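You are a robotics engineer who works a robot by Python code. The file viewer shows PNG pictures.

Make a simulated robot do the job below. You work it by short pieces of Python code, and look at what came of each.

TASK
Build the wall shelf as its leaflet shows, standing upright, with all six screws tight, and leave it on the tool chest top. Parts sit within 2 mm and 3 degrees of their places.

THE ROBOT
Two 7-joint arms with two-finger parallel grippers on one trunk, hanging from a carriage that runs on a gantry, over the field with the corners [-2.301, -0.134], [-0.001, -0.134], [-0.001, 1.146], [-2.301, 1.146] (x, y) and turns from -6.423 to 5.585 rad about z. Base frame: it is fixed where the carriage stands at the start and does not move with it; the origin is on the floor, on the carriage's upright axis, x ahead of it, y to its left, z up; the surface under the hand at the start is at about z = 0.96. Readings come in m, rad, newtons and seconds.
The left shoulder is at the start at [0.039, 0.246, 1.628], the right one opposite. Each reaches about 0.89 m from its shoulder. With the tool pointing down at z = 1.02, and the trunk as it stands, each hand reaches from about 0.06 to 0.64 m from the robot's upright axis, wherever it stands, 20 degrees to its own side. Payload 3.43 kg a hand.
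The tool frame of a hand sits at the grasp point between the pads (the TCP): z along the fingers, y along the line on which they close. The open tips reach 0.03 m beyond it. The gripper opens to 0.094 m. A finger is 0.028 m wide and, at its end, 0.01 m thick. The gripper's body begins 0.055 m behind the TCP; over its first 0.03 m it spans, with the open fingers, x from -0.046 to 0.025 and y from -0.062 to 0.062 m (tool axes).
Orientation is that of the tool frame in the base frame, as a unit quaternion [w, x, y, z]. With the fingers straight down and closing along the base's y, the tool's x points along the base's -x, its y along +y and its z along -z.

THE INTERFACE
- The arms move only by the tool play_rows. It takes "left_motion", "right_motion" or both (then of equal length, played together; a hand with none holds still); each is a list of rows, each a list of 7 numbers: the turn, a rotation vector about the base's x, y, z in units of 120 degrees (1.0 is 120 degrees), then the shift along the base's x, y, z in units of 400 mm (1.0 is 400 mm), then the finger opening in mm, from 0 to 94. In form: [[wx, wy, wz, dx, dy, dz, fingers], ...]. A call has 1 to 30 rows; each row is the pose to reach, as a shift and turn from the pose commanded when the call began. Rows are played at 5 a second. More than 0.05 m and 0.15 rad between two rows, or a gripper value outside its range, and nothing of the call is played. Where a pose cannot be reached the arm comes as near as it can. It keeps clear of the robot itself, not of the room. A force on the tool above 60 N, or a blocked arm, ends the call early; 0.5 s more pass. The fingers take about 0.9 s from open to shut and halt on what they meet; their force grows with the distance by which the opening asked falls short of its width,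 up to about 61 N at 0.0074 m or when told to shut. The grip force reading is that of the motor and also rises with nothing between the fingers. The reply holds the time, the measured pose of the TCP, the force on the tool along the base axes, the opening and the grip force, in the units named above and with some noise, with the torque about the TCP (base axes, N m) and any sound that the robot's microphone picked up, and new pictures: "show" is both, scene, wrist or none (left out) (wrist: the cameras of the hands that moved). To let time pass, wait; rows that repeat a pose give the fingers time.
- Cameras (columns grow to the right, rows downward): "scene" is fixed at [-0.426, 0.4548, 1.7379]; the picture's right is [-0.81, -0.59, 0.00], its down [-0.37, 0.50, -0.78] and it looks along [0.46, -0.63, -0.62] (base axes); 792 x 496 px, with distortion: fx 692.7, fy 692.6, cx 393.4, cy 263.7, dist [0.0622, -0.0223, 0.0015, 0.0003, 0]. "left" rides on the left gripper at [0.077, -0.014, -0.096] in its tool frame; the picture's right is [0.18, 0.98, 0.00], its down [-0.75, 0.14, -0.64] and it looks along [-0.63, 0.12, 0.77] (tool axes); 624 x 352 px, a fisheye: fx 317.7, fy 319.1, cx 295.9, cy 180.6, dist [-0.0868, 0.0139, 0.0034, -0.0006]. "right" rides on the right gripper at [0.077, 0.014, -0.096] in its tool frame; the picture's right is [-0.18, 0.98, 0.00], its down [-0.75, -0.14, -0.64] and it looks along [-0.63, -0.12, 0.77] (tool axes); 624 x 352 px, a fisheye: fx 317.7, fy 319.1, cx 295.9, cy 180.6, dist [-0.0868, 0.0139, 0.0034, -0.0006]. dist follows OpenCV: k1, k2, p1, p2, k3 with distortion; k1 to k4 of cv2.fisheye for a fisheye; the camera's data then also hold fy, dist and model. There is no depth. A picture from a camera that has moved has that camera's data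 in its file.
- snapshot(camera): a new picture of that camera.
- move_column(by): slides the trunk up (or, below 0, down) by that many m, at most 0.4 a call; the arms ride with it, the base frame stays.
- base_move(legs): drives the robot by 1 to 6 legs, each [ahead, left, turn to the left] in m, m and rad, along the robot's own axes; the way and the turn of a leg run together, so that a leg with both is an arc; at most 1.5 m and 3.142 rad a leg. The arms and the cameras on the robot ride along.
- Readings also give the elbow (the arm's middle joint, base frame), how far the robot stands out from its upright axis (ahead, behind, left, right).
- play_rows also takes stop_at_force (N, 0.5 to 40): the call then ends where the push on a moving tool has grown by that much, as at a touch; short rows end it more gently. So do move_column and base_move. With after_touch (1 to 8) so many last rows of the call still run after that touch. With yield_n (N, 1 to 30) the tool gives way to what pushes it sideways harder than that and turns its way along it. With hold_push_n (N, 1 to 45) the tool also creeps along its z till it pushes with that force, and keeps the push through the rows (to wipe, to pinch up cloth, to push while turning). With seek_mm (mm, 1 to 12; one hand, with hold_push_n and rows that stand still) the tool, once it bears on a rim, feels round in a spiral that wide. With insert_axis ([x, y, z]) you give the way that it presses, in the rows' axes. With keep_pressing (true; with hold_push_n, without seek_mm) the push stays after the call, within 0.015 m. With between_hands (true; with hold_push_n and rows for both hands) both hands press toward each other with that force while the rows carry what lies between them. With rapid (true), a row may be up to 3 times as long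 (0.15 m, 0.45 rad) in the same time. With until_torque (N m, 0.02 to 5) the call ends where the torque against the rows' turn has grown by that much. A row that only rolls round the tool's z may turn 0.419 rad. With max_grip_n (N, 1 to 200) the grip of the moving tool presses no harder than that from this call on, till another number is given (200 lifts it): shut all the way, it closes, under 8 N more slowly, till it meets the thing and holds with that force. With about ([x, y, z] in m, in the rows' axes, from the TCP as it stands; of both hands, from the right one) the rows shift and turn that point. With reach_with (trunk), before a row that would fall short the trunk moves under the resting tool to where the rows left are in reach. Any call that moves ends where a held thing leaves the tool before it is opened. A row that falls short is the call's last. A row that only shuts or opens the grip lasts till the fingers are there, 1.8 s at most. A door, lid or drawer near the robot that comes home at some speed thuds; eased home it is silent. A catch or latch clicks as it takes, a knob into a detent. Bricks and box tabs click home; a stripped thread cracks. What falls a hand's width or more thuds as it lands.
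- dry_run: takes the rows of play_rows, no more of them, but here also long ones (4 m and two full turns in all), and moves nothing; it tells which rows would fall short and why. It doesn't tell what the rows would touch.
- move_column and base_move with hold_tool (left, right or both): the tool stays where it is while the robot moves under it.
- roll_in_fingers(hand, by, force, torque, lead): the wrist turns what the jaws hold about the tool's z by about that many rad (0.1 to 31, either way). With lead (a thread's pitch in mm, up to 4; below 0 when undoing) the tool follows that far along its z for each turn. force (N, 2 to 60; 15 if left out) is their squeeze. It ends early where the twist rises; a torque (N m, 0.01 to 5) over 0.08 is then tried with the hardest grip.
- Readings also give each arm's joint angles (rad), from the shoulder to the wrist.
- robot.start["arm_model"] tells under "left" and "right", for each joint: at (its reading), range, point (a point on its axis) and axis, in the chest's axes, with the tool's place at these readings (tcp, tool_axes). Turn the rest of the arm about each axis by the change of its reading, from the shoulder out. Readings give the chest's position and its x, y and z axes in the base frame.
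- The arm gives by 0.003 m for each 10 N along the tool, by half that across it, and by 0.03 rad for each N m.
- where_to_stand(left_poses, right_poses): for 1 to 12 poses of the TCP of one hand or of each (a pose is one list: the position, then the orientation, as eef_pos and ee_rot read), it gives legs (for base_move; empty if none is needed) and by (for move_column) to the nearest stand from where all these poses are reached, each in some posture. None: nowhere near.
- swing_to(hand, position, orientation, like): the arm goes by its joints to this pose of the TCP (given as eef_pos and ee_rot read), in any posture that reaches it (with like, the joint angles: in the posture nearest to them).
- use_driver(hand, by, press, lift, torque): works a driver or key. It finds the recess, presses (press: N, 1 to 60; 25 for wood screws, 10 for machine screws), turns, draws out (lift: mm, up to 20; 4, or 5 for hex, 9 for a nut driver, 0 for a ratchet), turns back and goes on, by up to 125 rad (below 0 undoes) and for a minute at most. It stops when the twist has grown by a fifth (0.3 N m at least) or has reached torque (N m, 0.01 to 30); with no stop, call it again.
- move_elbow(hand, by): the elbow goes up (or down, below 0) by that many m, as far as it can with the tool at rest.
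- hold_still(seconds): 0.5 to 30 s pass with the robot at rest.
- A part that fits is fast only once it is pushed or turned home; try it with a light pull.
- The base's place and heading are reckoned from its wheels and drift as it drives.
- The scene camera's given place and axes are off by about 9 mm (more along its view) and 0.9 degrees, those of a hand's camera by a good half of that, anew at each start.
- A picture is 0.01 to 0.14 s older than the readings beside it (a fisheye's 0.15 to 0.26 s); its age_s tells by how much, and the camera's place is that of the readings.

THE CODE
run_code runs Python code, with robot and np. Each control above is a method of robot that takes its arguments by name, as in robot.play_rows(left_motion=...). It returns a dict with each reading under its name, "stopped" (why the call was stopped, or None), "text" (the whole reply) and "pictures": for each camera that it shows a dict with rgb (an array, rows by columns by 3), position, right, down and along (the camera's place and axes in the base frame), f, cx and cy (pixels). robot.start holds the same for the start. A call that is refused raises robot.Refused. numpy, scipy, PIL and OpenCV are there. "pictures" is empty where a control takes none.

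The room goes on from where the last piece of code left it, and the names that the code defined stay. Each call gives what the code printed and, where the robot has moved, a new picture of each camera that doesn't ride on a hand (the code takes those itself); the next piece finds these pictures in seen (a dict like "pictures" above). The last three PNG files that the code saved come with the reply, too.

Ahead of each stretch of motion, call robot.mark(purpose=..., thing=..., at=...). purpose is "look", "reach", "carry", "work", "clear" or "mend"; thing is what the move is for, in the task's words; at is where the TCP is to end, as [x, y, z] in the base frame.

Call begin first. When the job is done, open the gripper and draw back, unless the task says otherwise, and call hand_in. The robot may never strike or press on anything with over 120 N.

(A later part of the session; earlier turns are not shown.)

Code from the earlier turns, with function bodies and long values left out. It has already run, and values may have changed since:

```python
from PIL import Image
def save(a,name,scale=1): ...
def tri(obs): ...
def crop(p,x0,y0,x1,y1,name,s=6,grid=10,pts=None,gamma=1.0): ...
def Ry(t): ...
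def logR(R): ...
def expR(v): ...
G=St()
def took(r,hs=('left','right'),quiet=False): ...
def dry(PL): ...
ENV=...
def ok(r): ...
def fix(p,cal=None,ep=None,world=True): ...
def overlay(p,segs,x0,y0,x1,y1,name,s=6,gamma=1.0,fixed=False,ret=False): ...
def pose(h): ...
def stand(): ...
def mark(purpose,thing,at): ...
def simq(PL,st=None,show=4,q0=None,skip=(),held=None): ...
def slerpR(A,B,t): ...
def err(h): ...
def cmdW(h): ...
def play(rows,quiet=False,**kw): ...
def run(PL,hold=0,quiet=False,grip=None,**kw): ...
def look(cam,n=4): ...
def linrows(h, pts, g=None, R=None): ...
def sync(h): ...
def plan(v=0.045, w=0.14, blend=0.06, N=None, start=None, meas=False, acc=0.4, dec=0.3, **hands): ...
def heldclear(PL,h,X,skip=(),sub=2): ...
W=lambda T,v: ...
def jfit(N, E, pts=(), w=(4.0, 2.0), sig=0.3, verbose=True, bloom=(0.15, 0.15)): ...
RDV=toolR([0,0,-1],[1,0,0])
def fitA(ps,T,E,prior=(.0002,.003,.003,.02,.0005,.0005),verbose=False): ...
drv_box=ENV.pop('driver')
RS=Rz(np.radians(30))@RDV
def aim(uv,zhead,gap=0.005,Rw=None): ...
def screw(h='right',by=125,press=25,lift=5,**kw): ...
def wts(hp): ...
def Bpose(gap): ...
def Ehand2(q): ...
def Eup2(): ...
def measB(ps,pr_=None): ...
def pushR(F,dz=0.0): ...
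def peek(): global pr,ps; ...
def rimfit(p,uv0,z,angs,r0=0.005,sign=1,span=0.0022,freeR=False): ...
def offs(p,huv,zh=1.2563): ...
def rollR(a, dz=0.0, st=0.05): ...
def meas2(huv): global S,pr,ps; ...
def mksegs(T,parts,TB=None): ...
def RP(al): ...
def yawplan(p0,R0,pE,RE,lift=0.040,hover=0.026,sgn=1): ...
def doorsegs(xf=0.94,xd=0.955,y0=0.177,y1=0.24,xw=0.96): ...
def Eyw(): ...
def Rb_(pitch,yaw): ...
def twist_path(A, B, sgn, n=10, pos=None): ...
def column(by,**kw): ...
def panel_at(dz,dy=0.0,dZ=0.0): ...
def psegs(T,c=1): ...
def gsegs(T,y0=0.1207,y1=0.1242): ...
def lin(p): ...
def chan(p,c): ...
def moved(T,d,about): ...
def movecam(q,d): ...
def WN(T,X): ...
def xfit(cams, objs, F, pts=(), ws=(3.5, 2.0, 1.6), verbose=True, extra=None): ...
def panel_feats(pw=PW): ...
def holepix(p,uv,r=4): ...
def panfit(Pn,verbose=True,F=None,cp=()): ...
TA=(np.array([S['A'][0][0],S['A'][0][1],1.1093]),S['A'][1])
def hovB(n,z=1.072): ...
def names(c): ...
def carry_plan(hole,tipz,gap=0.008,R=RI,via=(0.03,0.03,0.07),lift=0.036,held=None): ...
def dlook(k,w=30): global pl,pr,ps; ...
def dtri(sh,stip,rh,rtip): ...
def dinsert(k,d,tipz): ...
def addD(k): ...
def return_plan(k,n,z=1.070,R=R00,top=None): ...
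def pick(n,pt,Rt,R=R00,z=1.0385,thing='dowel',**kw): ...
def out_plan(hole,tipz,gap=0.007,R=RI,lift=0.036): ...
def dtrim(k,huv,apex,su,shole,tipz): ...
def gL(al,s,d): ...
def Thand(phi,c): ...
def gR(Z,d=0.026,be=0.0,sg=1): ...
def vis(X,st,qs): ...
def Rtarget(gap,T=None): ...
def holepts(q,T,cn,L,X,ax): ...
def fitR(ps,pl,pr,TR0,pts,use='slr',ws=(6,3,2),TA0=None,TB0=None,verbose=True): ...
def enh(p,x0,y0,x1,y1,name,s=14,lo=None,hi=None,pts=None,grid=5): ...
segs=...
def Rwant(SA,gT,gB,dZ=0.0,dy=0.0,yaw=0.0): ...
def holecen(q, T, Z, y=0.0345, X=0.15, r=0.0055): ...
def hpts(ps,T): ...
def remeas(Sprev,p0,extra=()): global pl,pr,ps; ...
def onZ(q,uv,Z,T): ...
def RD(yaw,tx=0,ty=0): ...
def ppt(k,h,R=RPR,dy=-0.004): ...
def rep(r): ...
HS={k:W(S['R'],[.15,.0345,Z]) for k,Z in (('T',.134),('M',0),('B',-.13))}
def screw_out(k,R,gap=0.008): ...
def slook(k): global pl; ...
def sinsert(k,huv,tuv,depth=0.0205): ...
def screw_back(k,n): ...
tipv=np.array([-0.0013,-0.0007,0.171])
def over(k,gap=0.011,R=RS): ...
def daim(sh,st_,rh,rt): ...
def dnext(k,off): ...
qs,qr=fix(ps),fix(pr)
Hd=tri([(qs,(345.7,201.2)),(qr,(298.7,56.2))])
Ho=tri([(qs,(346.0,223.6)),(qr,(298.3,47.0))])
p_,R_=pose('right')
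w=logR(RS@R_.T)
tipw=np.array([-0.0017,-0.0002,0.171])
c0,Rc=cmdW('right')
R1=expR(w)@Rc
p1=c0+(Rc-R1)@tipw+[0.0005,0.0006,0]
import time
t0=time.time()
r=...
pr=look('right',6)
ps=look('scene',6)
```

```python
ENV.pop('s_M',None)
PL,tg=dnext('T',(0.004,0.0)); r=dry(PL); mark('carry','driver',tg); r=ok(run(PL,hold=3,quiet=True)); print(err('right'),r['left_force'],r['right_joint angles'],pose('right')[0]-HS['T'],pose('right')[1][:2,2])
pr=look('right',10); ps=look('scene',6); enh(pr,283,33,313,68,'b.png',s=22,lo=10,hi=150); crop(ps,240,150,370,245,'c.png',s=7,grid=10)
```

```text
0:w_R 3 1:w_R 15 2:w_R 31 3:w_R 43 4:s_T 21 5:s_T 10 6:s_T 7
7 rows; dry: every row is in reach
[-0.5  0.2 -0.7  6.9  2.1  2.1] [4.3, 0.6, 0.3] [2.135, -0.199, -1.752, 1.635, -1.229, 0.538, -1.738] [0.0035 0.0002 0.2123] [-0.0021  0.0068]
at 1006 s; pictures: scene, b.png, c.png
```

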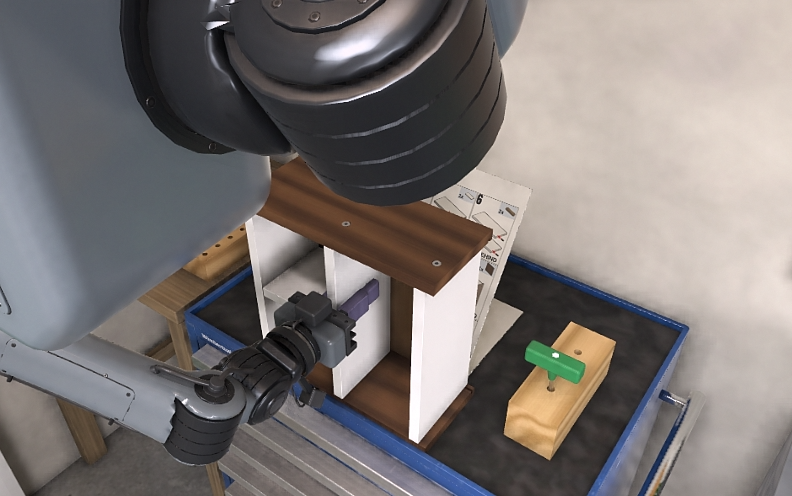

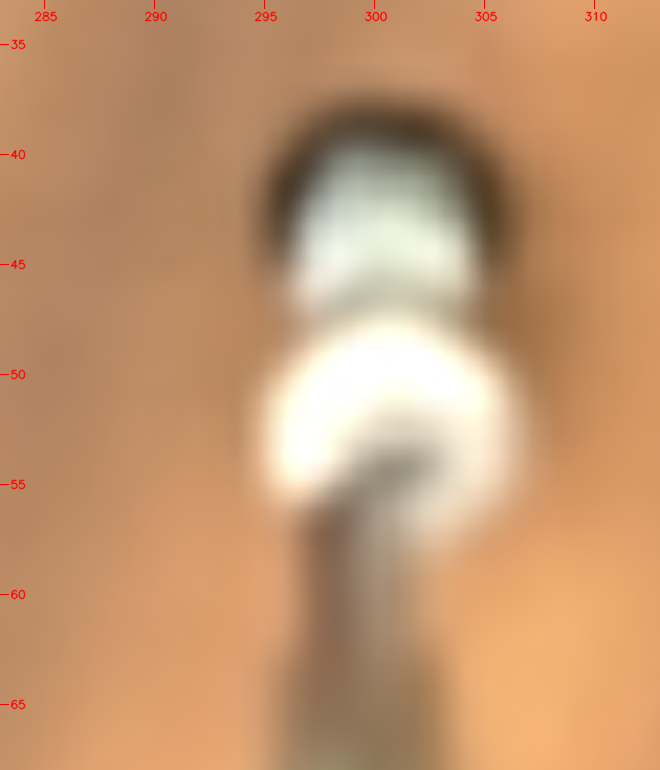

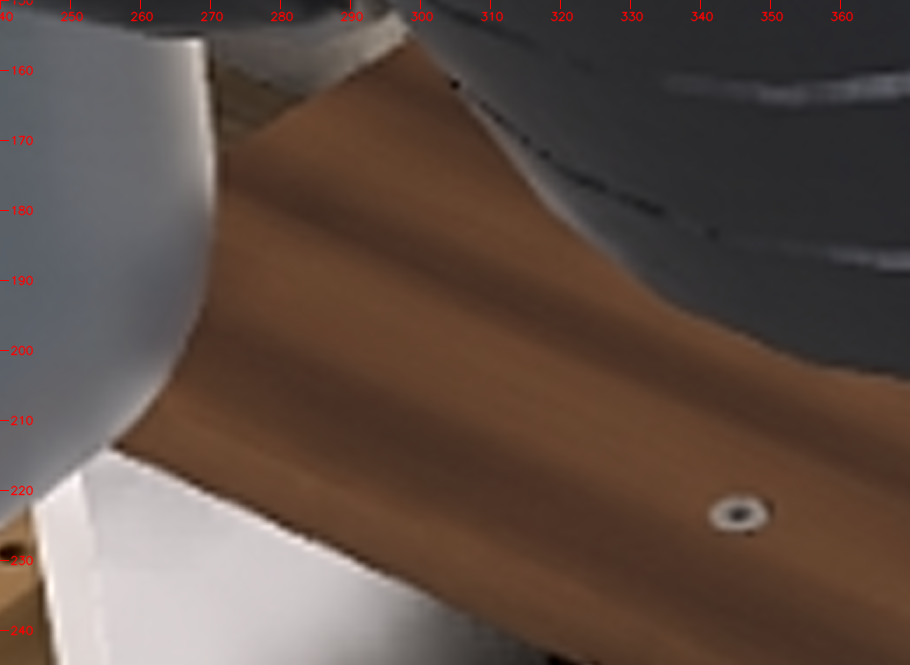

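```python
r=aim((300.7,52.9),1.2925,gap=0.0052); print(pose('right')[0]-HS['T'],pose('right')[1][:2,2])
pr=look('right',10); enh(pr,283,33,313,68,'b.png',s=22,lo=10,hi=170)
```

```text
head [-0.0023  0.0013  0.1787] move [ 0.2562 -1.5349 -2.5271] turn [-6.8095 -2.1481  0.    ]
[ 0.0029 -0.0009  0.2093] [0.0023 0.0002]
at 1009 s; pictures: scene, b.png
```

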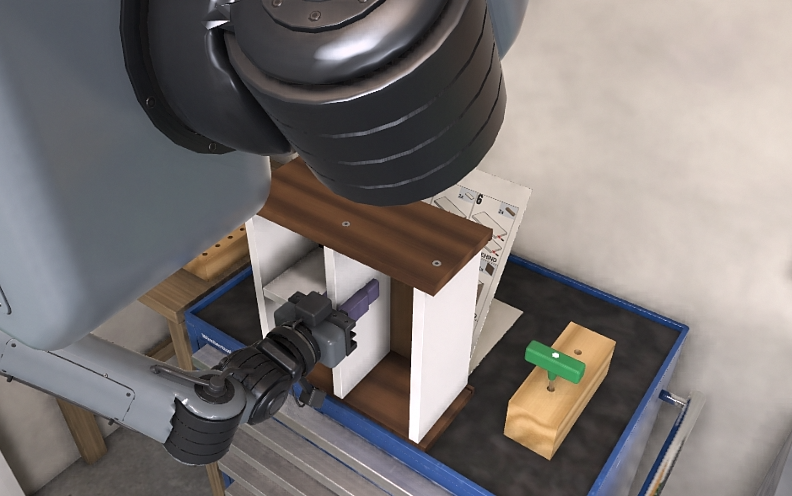

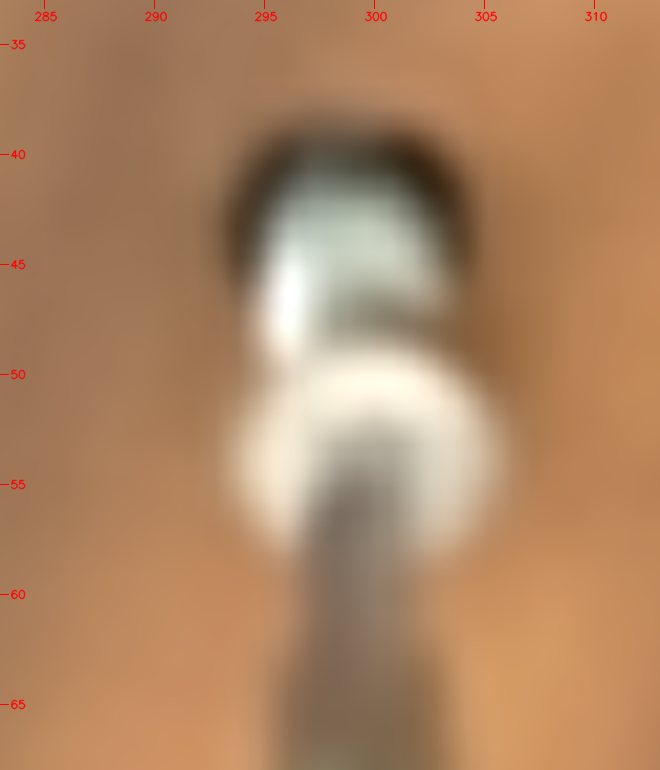

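```python
mark('work','screw',HS['T']+[0,0,0.171]); t0=time.time()
try: r=screw()
except robot.Refused as e:
    print('refused',e); r=took(robot.hold_still(seconds=0.5)); sync('right')
print('wall',time.time()-t0,'TCP above surface',pose('right')[0]-HS['T'],'tilt',pose('right')[1][:2,2])
pr=look('right',8); ps=look('scene',6); crop(pr,270,25,330,85,'b.png',s=12,grid=5); save(pr['rgb'],'a.png',1.5)
```

```text
t 1031.9 stopped: the twist has grown
  > heard: click
  > stops so far: 1
  > turned: 0.0
  left p [0.0175, -0.0834, 1.1381] F [4.6, 0.2, 0.5] T [-0.1, 0.05, -0.01] open 0.0191 gf 61.4 q [-0.215, 0.061, -1.068, 1.354, 1.086, 0.337, 0.248] el [0.2302, 0.2979, 1.2872]
  right p [0.1476, -0.0743, 1.4288] F [0.1, 0.0, -3.7] T [0.05, -0.17, -0.01] open 0.0461 gf 60.5 q [2.049, -0.168, -1.799, 1.691, -1.155, 0.428, -1.765] el [-0.1462, -0.0777, 1.772]
lick
stops so far: 1
turned: 0.0
stopped: the twist has grown
wall 185.0240921974182 TCP above surface [-0.0008 -0.0024  0.1708] tilt [0.0396 0.0144]
at 1032 s; pictures: scene, b.png, a.png
```

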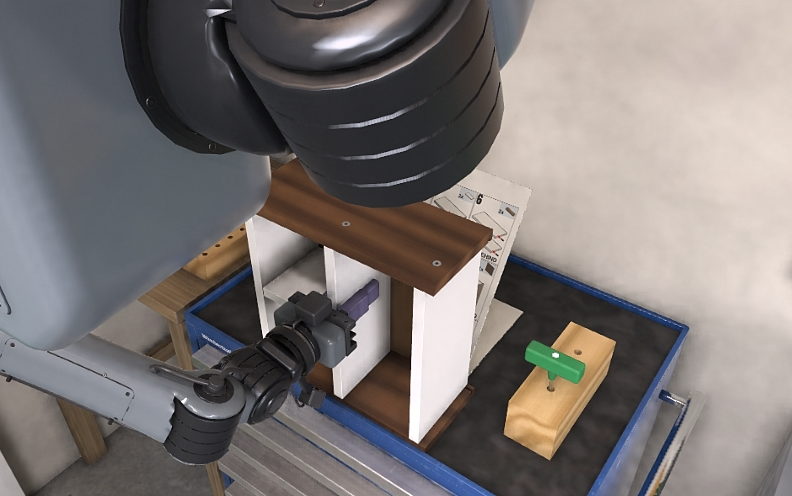

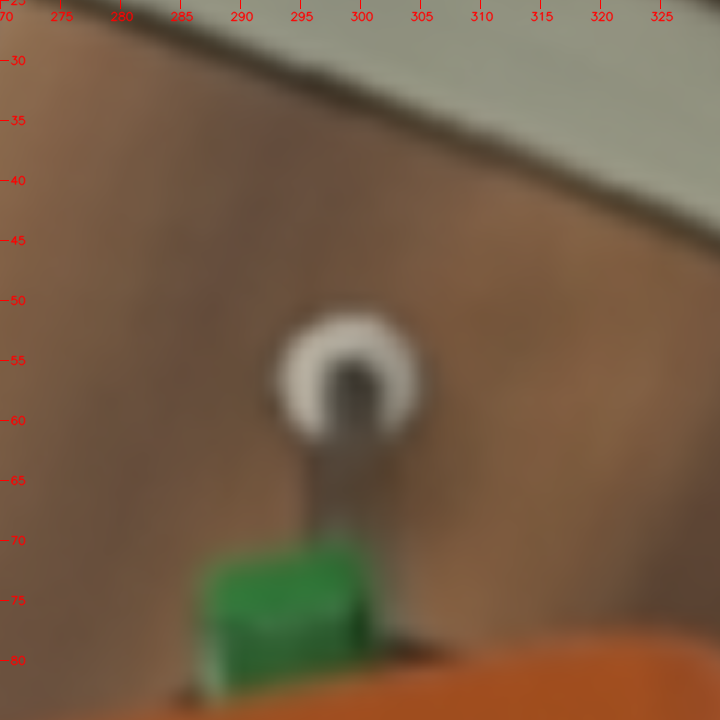

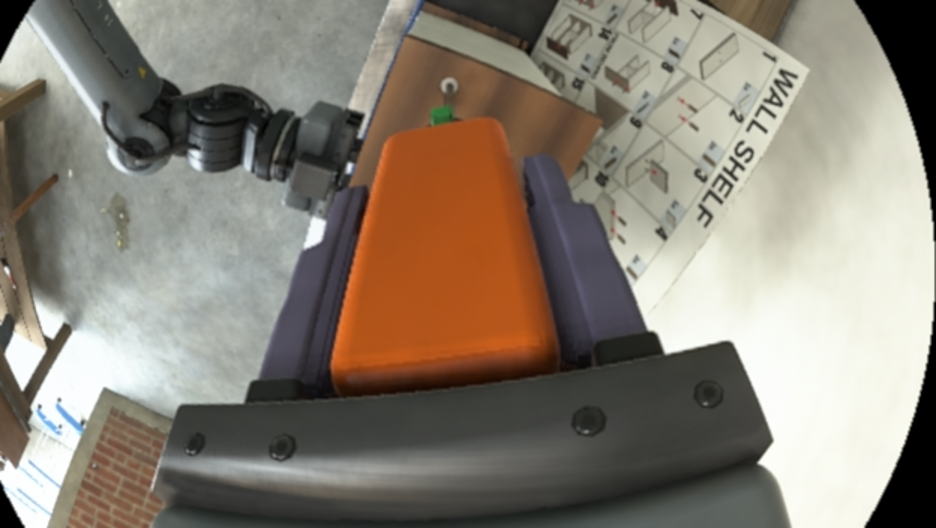

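```python
ENV.pop('s_T',None); p0,R0=cmdW('right'); hovD=np.array([-0.2345,-0.2698,1.216])
PL=plan(right=[(p0-0.014*R0[:,2],R0,0,0.005,0.015),(np.array([0.08,-0.10,1.465]),RS,0,0.05),(np.array([-0.215,-0.235,1.455]),slerpR(RS,RDV,0.85),0,0.06),(hovD+[0,0,0.06],RDV,0,0.03),(hovD,RDV,0,None,0.03)])
heldclear(PL,'right',G.held['right']); simq(PL,show=4); r=dry(PL)
mark('carry','driver',G.drvgrip[0]); r=ok(run(PL,hold=3,quiet=True)); print(err('right'),pose('right')[0],pose('right')[1][:2,2])
pr=look('right',8); ps=look('scene',8); crop(pr,275,30,325,80,'a.png',s=14,grid=5); crop(ps,555,315,605,365,'b.png',s=14,grid=5); crop(ps,230,150,510,320,'c.png',s=4,grid=20)
```

```text
0:w_R 3 1:w_R 12 2:w_R 21 3:w_R 28 4:w_R 31 5:w_R 29 6:w_R 28 7:w_R 28 8:w_R 35 9:w_R 54 10:w_R 86 11:w_R 101 12:key 94 13:key 77 14:key 72 15:dblock 43 16:dblock 22 17:dblock 14
right
  3 [ 0.06  -0.109  1.463] e0.000 mg0.24 [ 2.11  0.07 -1.81  1.84 -1.22  0.47 -1.78] el[-0.23 -0.08  1.8 ] w_R 0.172 oth0.28 cg0.179 | held w_R 0.031
  7 [-0.103 -0.184  1.459] e0.000 mg0.20 [ 2.14  0.47 -1.98  1.94 -1.27  0.42 -1.91] el[-0.36 -0.06  1.78] w_R 0.168 oth0.31 cg0.178 | held w_R 0.030
  11 [-0.223 -0.249  1.383] e0.000 mg0.26 [ 2.03  0.66 -2.17  1.77 -1.21  0.29 -2.08] el[-0.42 -0.06  1.74] w_R 0.134 oth0.33 cg0.178 | held w_R 0.101
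  15 [-0.234 -0.27   1.245] e0.000 mg0.32 [ 1.75  0.59 -2.25  1.56 -1.    0.16 -2.12] el[-0.4  -0.09  1.66] w_R 0.091 oth0.28 cg0.181 | held dblock 0.043
  17 [-0.234 -0.27   1.216] e0.000 mg0.30 [ 1.69  0.57 -2.26  1.51 -0.95  0.13 -2.14] el[-0.39 -0.09  1.64] w_R 0.082 oth0.27 cg0.181 | held dblock 0.014
18 rows; dry: every row is in reach
[ 1.2  1.4 -1.1  0.4  5.5 -2.9] [-0.2333 -0.2684  1.2149] [-0.0055  0.0004]
at 1037 s; pictures: scene, a.png, b.png, c.png
```

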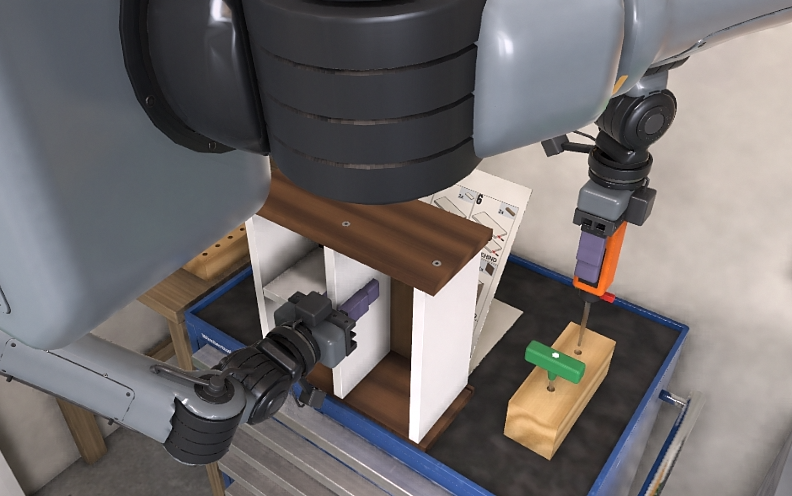

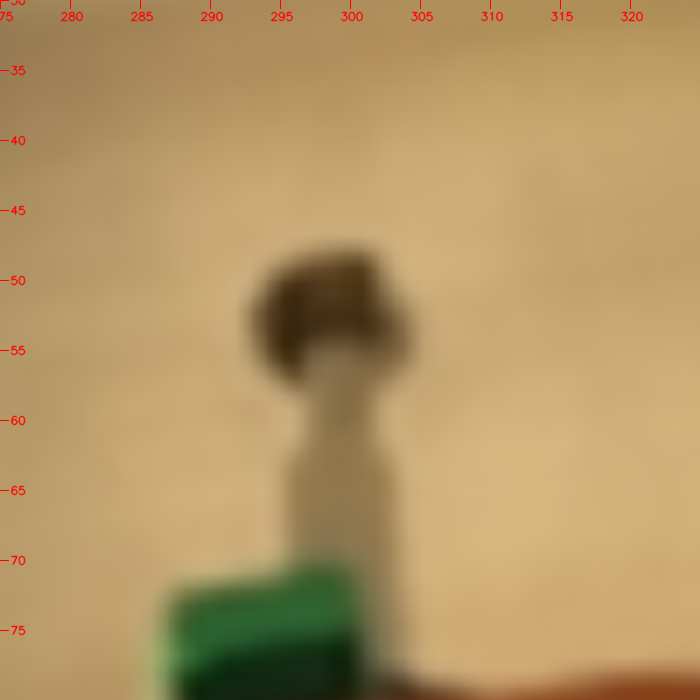

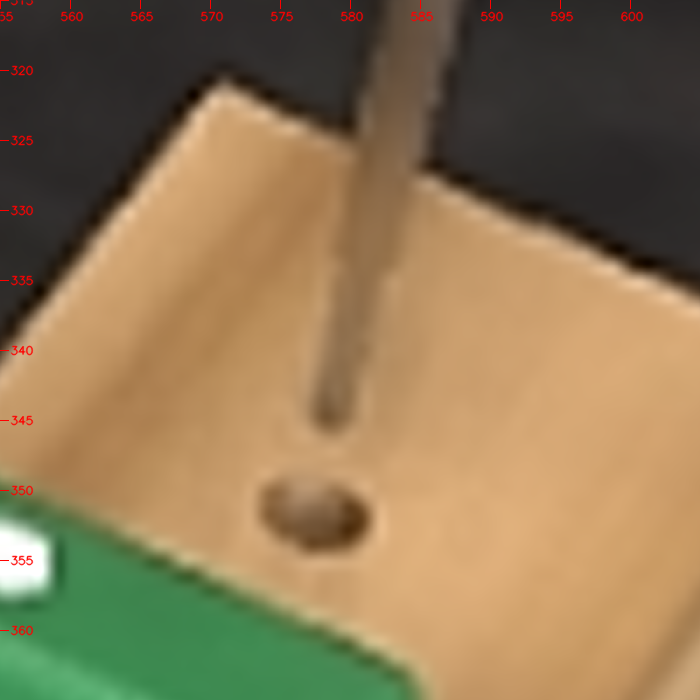

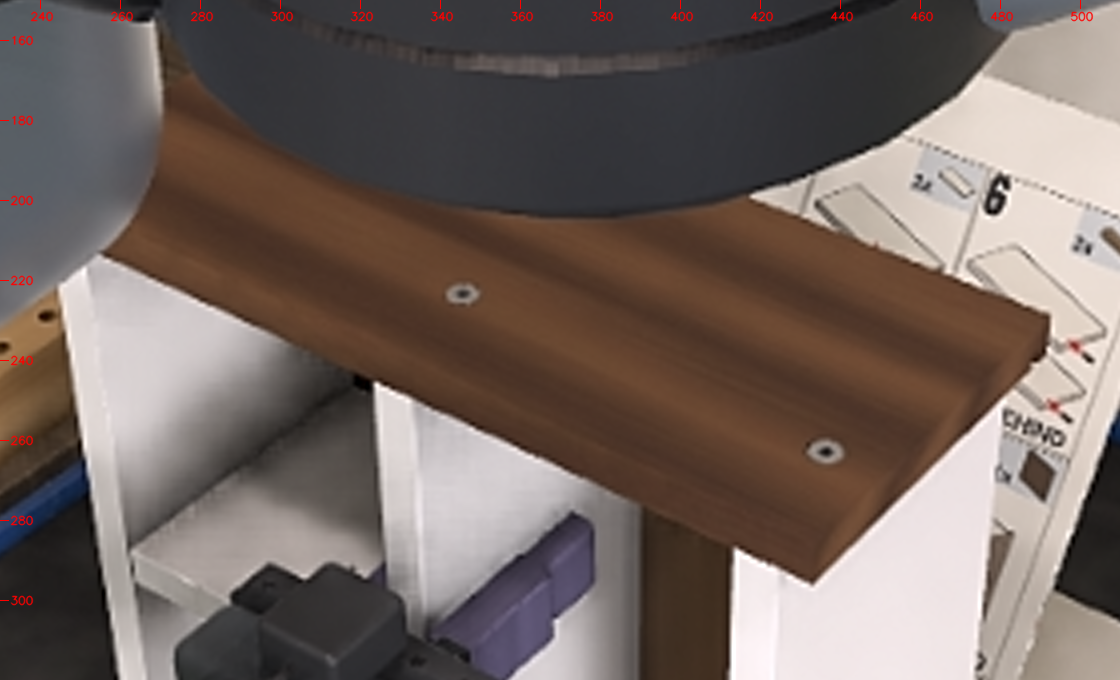

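```python
c0,Rc=cmdW('right'); d=np.array([-0.0008,-0.0004,0]); dz=pose('right')[0][2]-1.1335
r=run(linrows('right',[(c0+d+[0,0,-0.012],0.005),(c0+d+[0,0,-dz+0.008],0.005),(c0+d+[0,0,-dz],0.002)],R=Ry(-0.003)@Rc),stop_at_force=4,quiet=True,hold=2)
print(r['stopped'],r['right_force'],r.get('right_mean force'),r['right_ft_torque'],pose('right')[0])
ps=look('scene',6); crop(ps,555,290,620,365,'b.png',s=10,grid=10)
```

```text
stopped in row 21 (right hand): the force on the tool changed by as much as was asked; the commanded pose now lies on the row's line, as far along as the tool got [-0.7, 0.2, -2.1] None [0.01, 0.06, -0.02] [-0.2325 -0.269   1.1377]
at 1045 s; pictures: scene, b.png
```

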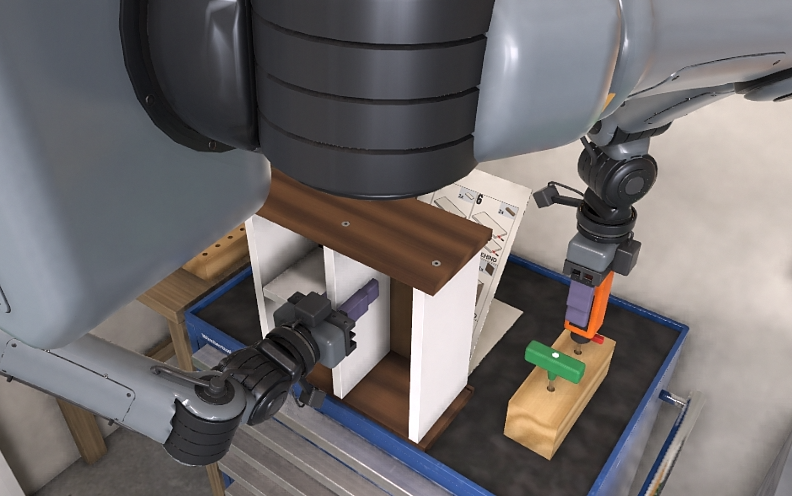

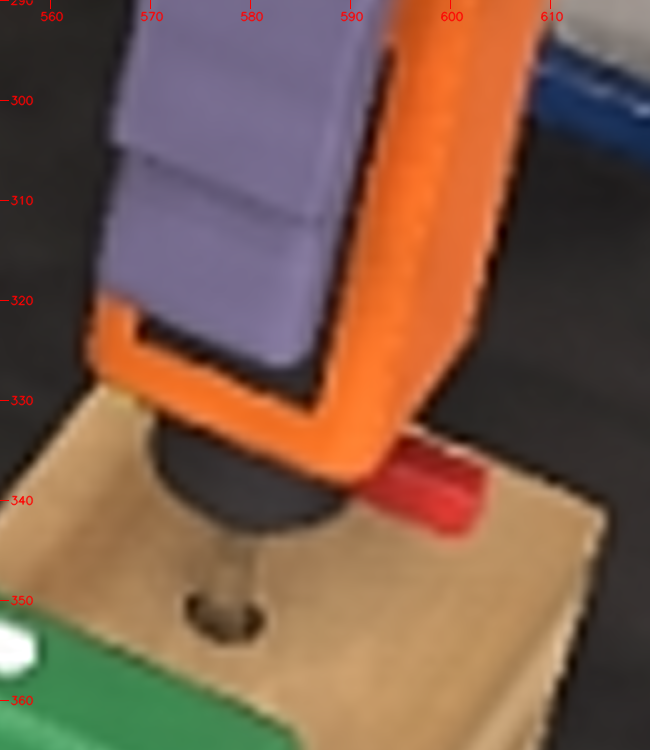

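```python
p0,R0=cmdW('right'); G.held['right']=None; ENV['driver']=drv_box; park=np.array([-0.335,-0.19,1.30])
PL=plan(start={'right':(p0,R0,66.)},right=[(p0+[0,0,0.105],R0,66,0.012,0.03),(park,RDV,66)]); PL={'right':((p0,R0,0.),[(p0,R0,66.)]+PL['right'][1])}
simq(PL,show=3); mark('clear','driver',park); r=ok(run(PL,hold=1,quiet=True)); print(r['right_force'],r['left_force'],r.get('heard'))
ps=look('scene',12); pl=look('left',8); crop(ps,555,245,625,365,'b.png',s=7,grid=10)
```

```text
right
  2 [-0.232 -0.269  1.174] e0.000 mg0.38 [ 1.55  0.55 -2.18  1.41 -0.97  0.07 -2.19] el[-0.39 -0.09  1.6 ] driver 0.010 oth0.25 cg0.182 
  5 [-0.243 -0.261  1.249] e0.000 mg0.38 [ 1.71  0.65 -2.15  1.58 -1.08  0.1  -2.16] el[-0.42 -0.08  1.65] driver 0.032 oth0.27 cg0.182 
  8 [-0.317 -0.204  1.29 ] e0.000 mg0.31 [ 1.86  0.95 -2.19  1.85 -1.16  0.05 -2.22] el[-0.5  -0.01  1.67] driver 0.087 oth0.31 cg0.183 
  10 [-0.335 -0.19   1.3  ] e0.000 mg0.28 [ 1.9   1.02 -2.2   1.9  -1.19  0.05 -2.25] el[-0.51  0.01  1.67] driver 0.107 oth0.32 cg0.183 
[0.9, 0.5, 0.2] [2.6, -1.4, -0.4] None
at 1048 s; pictures: scene, b.png
```

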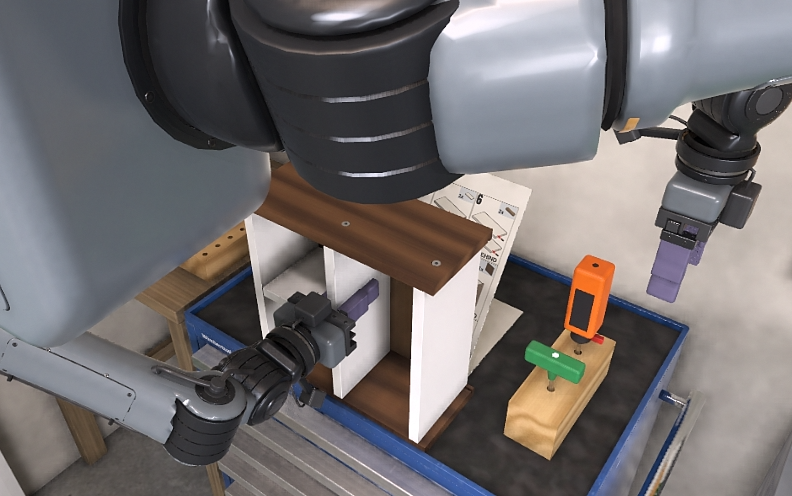

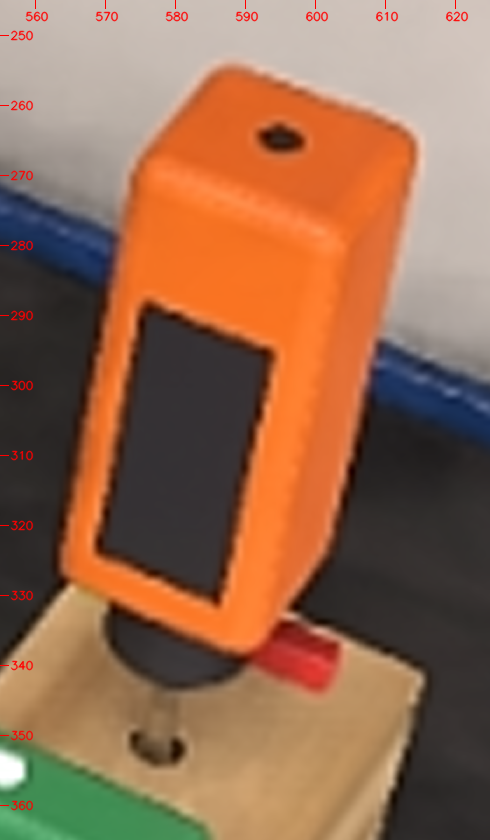

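```python
import inspect
ps=look('scene',6); pl=look('left',4); pr=look('right',4)
save(ps,'s.png') if False else Image.fromarray(np.clip(ps['rgb'],0,255).astype(np.uint8)).resize((1584,992),Image.BICUBIC).save('s.png')
Image.fromarray(np.clip(pl['rgb'],0,255).astype(np.uint8)).resize((1248,704),Image.BICUBIC).save('l.png')
Image.fromarray(np.clip(pr['rgb'],0,255).astype(np.uint8)).resize((1248,704),Image.BICUBIC).save('r.png')
print(TA, pose('left'), cmdW('left'), pose('right'), stand())
print(G.r['text'])
```

```text
(array([ 0.0144, -0.0371,  1.1093]), array([[-0.0036,  0.0053,  1.    ],
       [ 0.    , -1.    ,  0.0053],
       [ 1.    ,  0.0001,  0.0036]])) (array([ 0.0174, -0.0824,  1.1373]), array([[ 0.0006,  1.    ,  0.0035],
       [-0.0273,  0.0035, -0.9996],
       [-0.9996,  0.0005,  0.0273]])) (array([ 0.0144, -0.0831,  1.1395]), array([[ 0.001 ,  1.    ,  0.0034],
       [-0.0026,  0.0034, -1.    ],
       [-1.    ,  0.001 ,  0.0026]])) (array([-0.3373, -0.1909,  1.2996]), array([[ 1.    , -0.0042,  0.    ],
       [-0.0042, -1.    , -0.0002],
       [ 0.    ,  0.0002, -1.    ]])) (np.float64(-0.004954879586367761), np.float64(0.2670414041857823), np.float64(-1.5167764895229128), 1.6274)
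time_s: 1047.8
left_eef_pos: [0.0177, -0.0827, 1.1372]
left_ee_rot: [0.51, 0.491, 0.495, -0.504]
left_force: [2.6, -1.4, -0.4]
left_ft_torque: [-1.0, 0.05, 0.53]
left_opening: 0.0191
left_grasp_force: 61.3
left_joint angles: [-0.211, 0.054, -1.063, 1.328, 1.089, 0.361, 0.265]
left_elbow: [0.2283, 0.2989, 1.2943]
right_eef_pos: [-0.3366, -0.1935, 1.2995]
right_ee_rot: [0.001, 1.0, 0.0, 0.0]
right_force: [0.9, 0.5, 0.2]
right_ft_torque: [0.0, 0.01, 0.02]
right_opening: 0.066
right_grasp_force: 0.0
right_joint angles: [1.888, 1.028, -2.196, 1.897, -1.189, 0.044, -2.257]
right_elbow: [-0.515, 0.0049, 1.6753]
right joints allow a turn about the tool's z of: [5.236, -0.698]
trunk travel left (down, up): [-0.78, 0.001]
robot x, y, heading: [-0.0089, 0.2642, -1.517]
stands out: [0.494, 0.094, 0.318, 0.605]
chest position: [-0.0063, 0.2662, 1.6274]
chest axes: [[0.0582, -0.9983, -0.0001], [0.9983, 0.0582, 0.0003], [-0.0003, -0.0001, 1.0]]
stops so far: 1
at 1048 s; pictures: s.png, l.png, r.png
```

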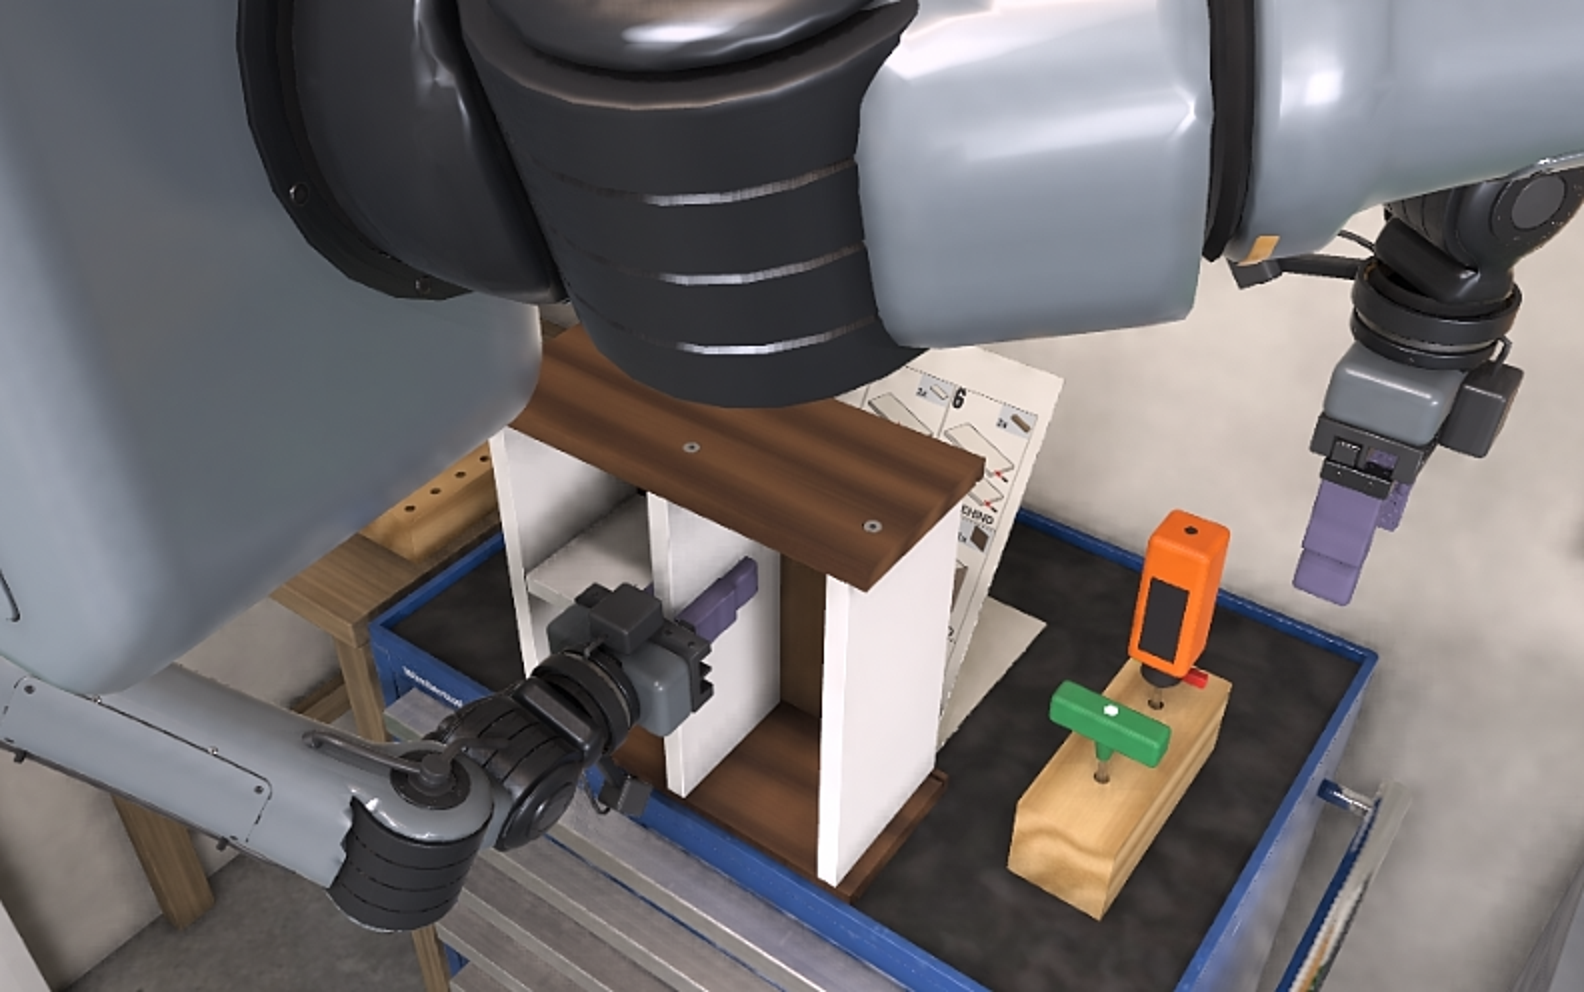

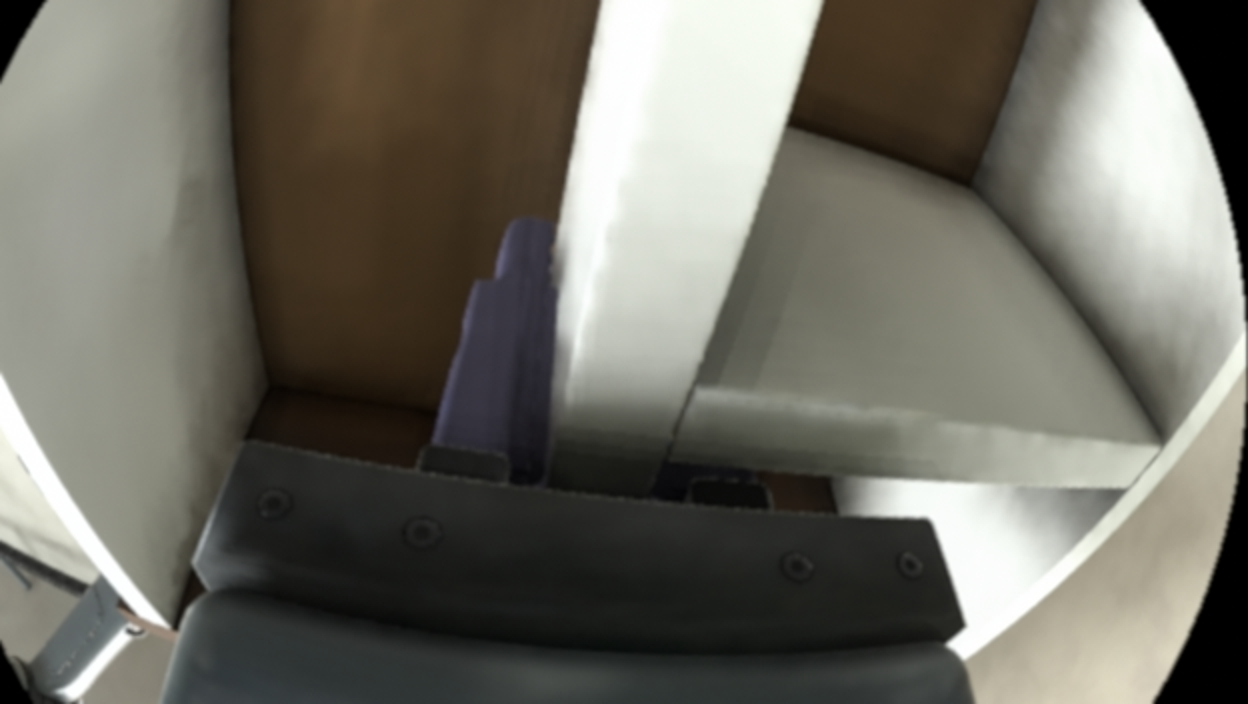

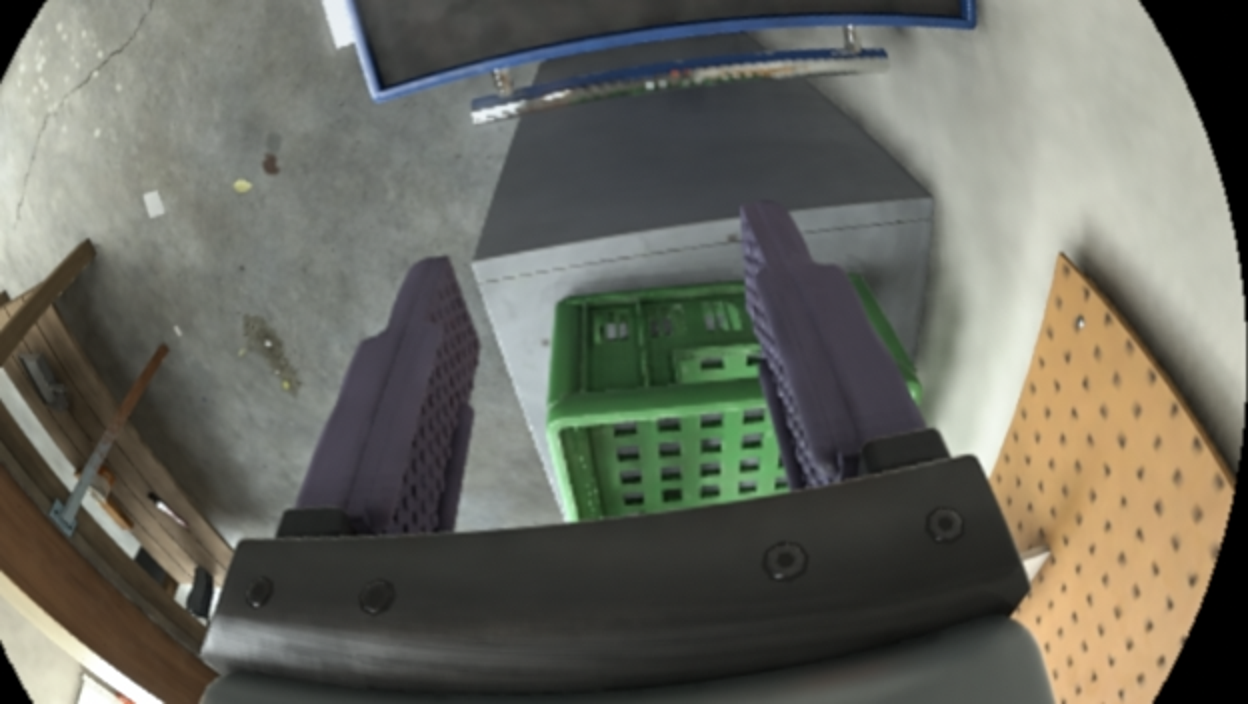

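```python
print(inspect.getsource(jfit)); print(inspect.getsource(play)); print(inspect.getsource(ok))
T1=fitA(ps,TA,Eyw(),verbose=True)
print(T1, (T1[0]-TA[0])*1000, logR(T1[1]@TA[1].T)*1000)
segs=mksegs(T1,['M','D','T','L','B','R'])
segs+=[([-0.33,-0.0365,0.97],[0.33,-0.0365,0.97],1),([-0.107,-0.176,0.961],[0.315,-0.176,0.961],2)]
overlay(ps,segs,230,150,540,470,'o.png',s=4)
print(ENV['leaf'])
```

```text
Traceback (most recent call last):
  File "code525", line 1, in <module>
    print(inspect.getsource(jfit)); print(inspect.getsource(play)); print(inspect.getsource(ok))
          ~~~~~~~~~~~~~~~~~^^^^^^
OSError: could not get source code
at 1048 s; pictures: none, as the robot has not moved
```

```python
T1=fitA(ps,TA,Eyw(),verbose=True)
print(T1, (T1[0]-TA[0])*1000, logR(T1[1]@TA[1].T)*1000)
segs=mksegs(T1,['M','D','T','L','B','R'])
segs+=[([-0.33,-0.0365,0.97],[0.33,-0.0365,0.97],1),([-0.107,-0.176,0.961],[0.315,-0.176,0.961],2)]
overlay(ps,segs,230,150,540,470,'o.png',s=4)
print(ENV['leaf'])
```

```text
s [-0.  0.  0.  0.  0. -0.]
A [-0.04  0.24  2.15  2.65  7.69 -0.15]
bloom -0.09 [(14, -0.16, 0.36), (14, -0.44, 0.03), (9, 0.79, 0.5), (14, -0.36, 0.3), (14, -0.17, 0.03), (6, 0.22, 1.11), (14, 0.21, 0.17), (8, 0.32, 0.15), None]
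(array([ 0.0164, -0.0375,  1.1087]), array([[-0.0113,  0.008 ,  0.9999],
       [ 0.0001, -1.    ,  0.008 ],
       [ 0.9999,  0.0002,  0.0113]])) [ 1.9962 -0.4125 -0.5588] [-0.1179 -7.6954  2.6546]
(array([ 0.104 , -0.2537,  1.0939]), array([[ 1.   ,  0.   ,  0.   ],
       [ 0.   ,  0.866, -0.5  ],
       [ 0.   ,  0.5  ,  0.866]]), array([0.211, 0.002, 0.15 ]))
at 1048 s; pictures: o.png
```

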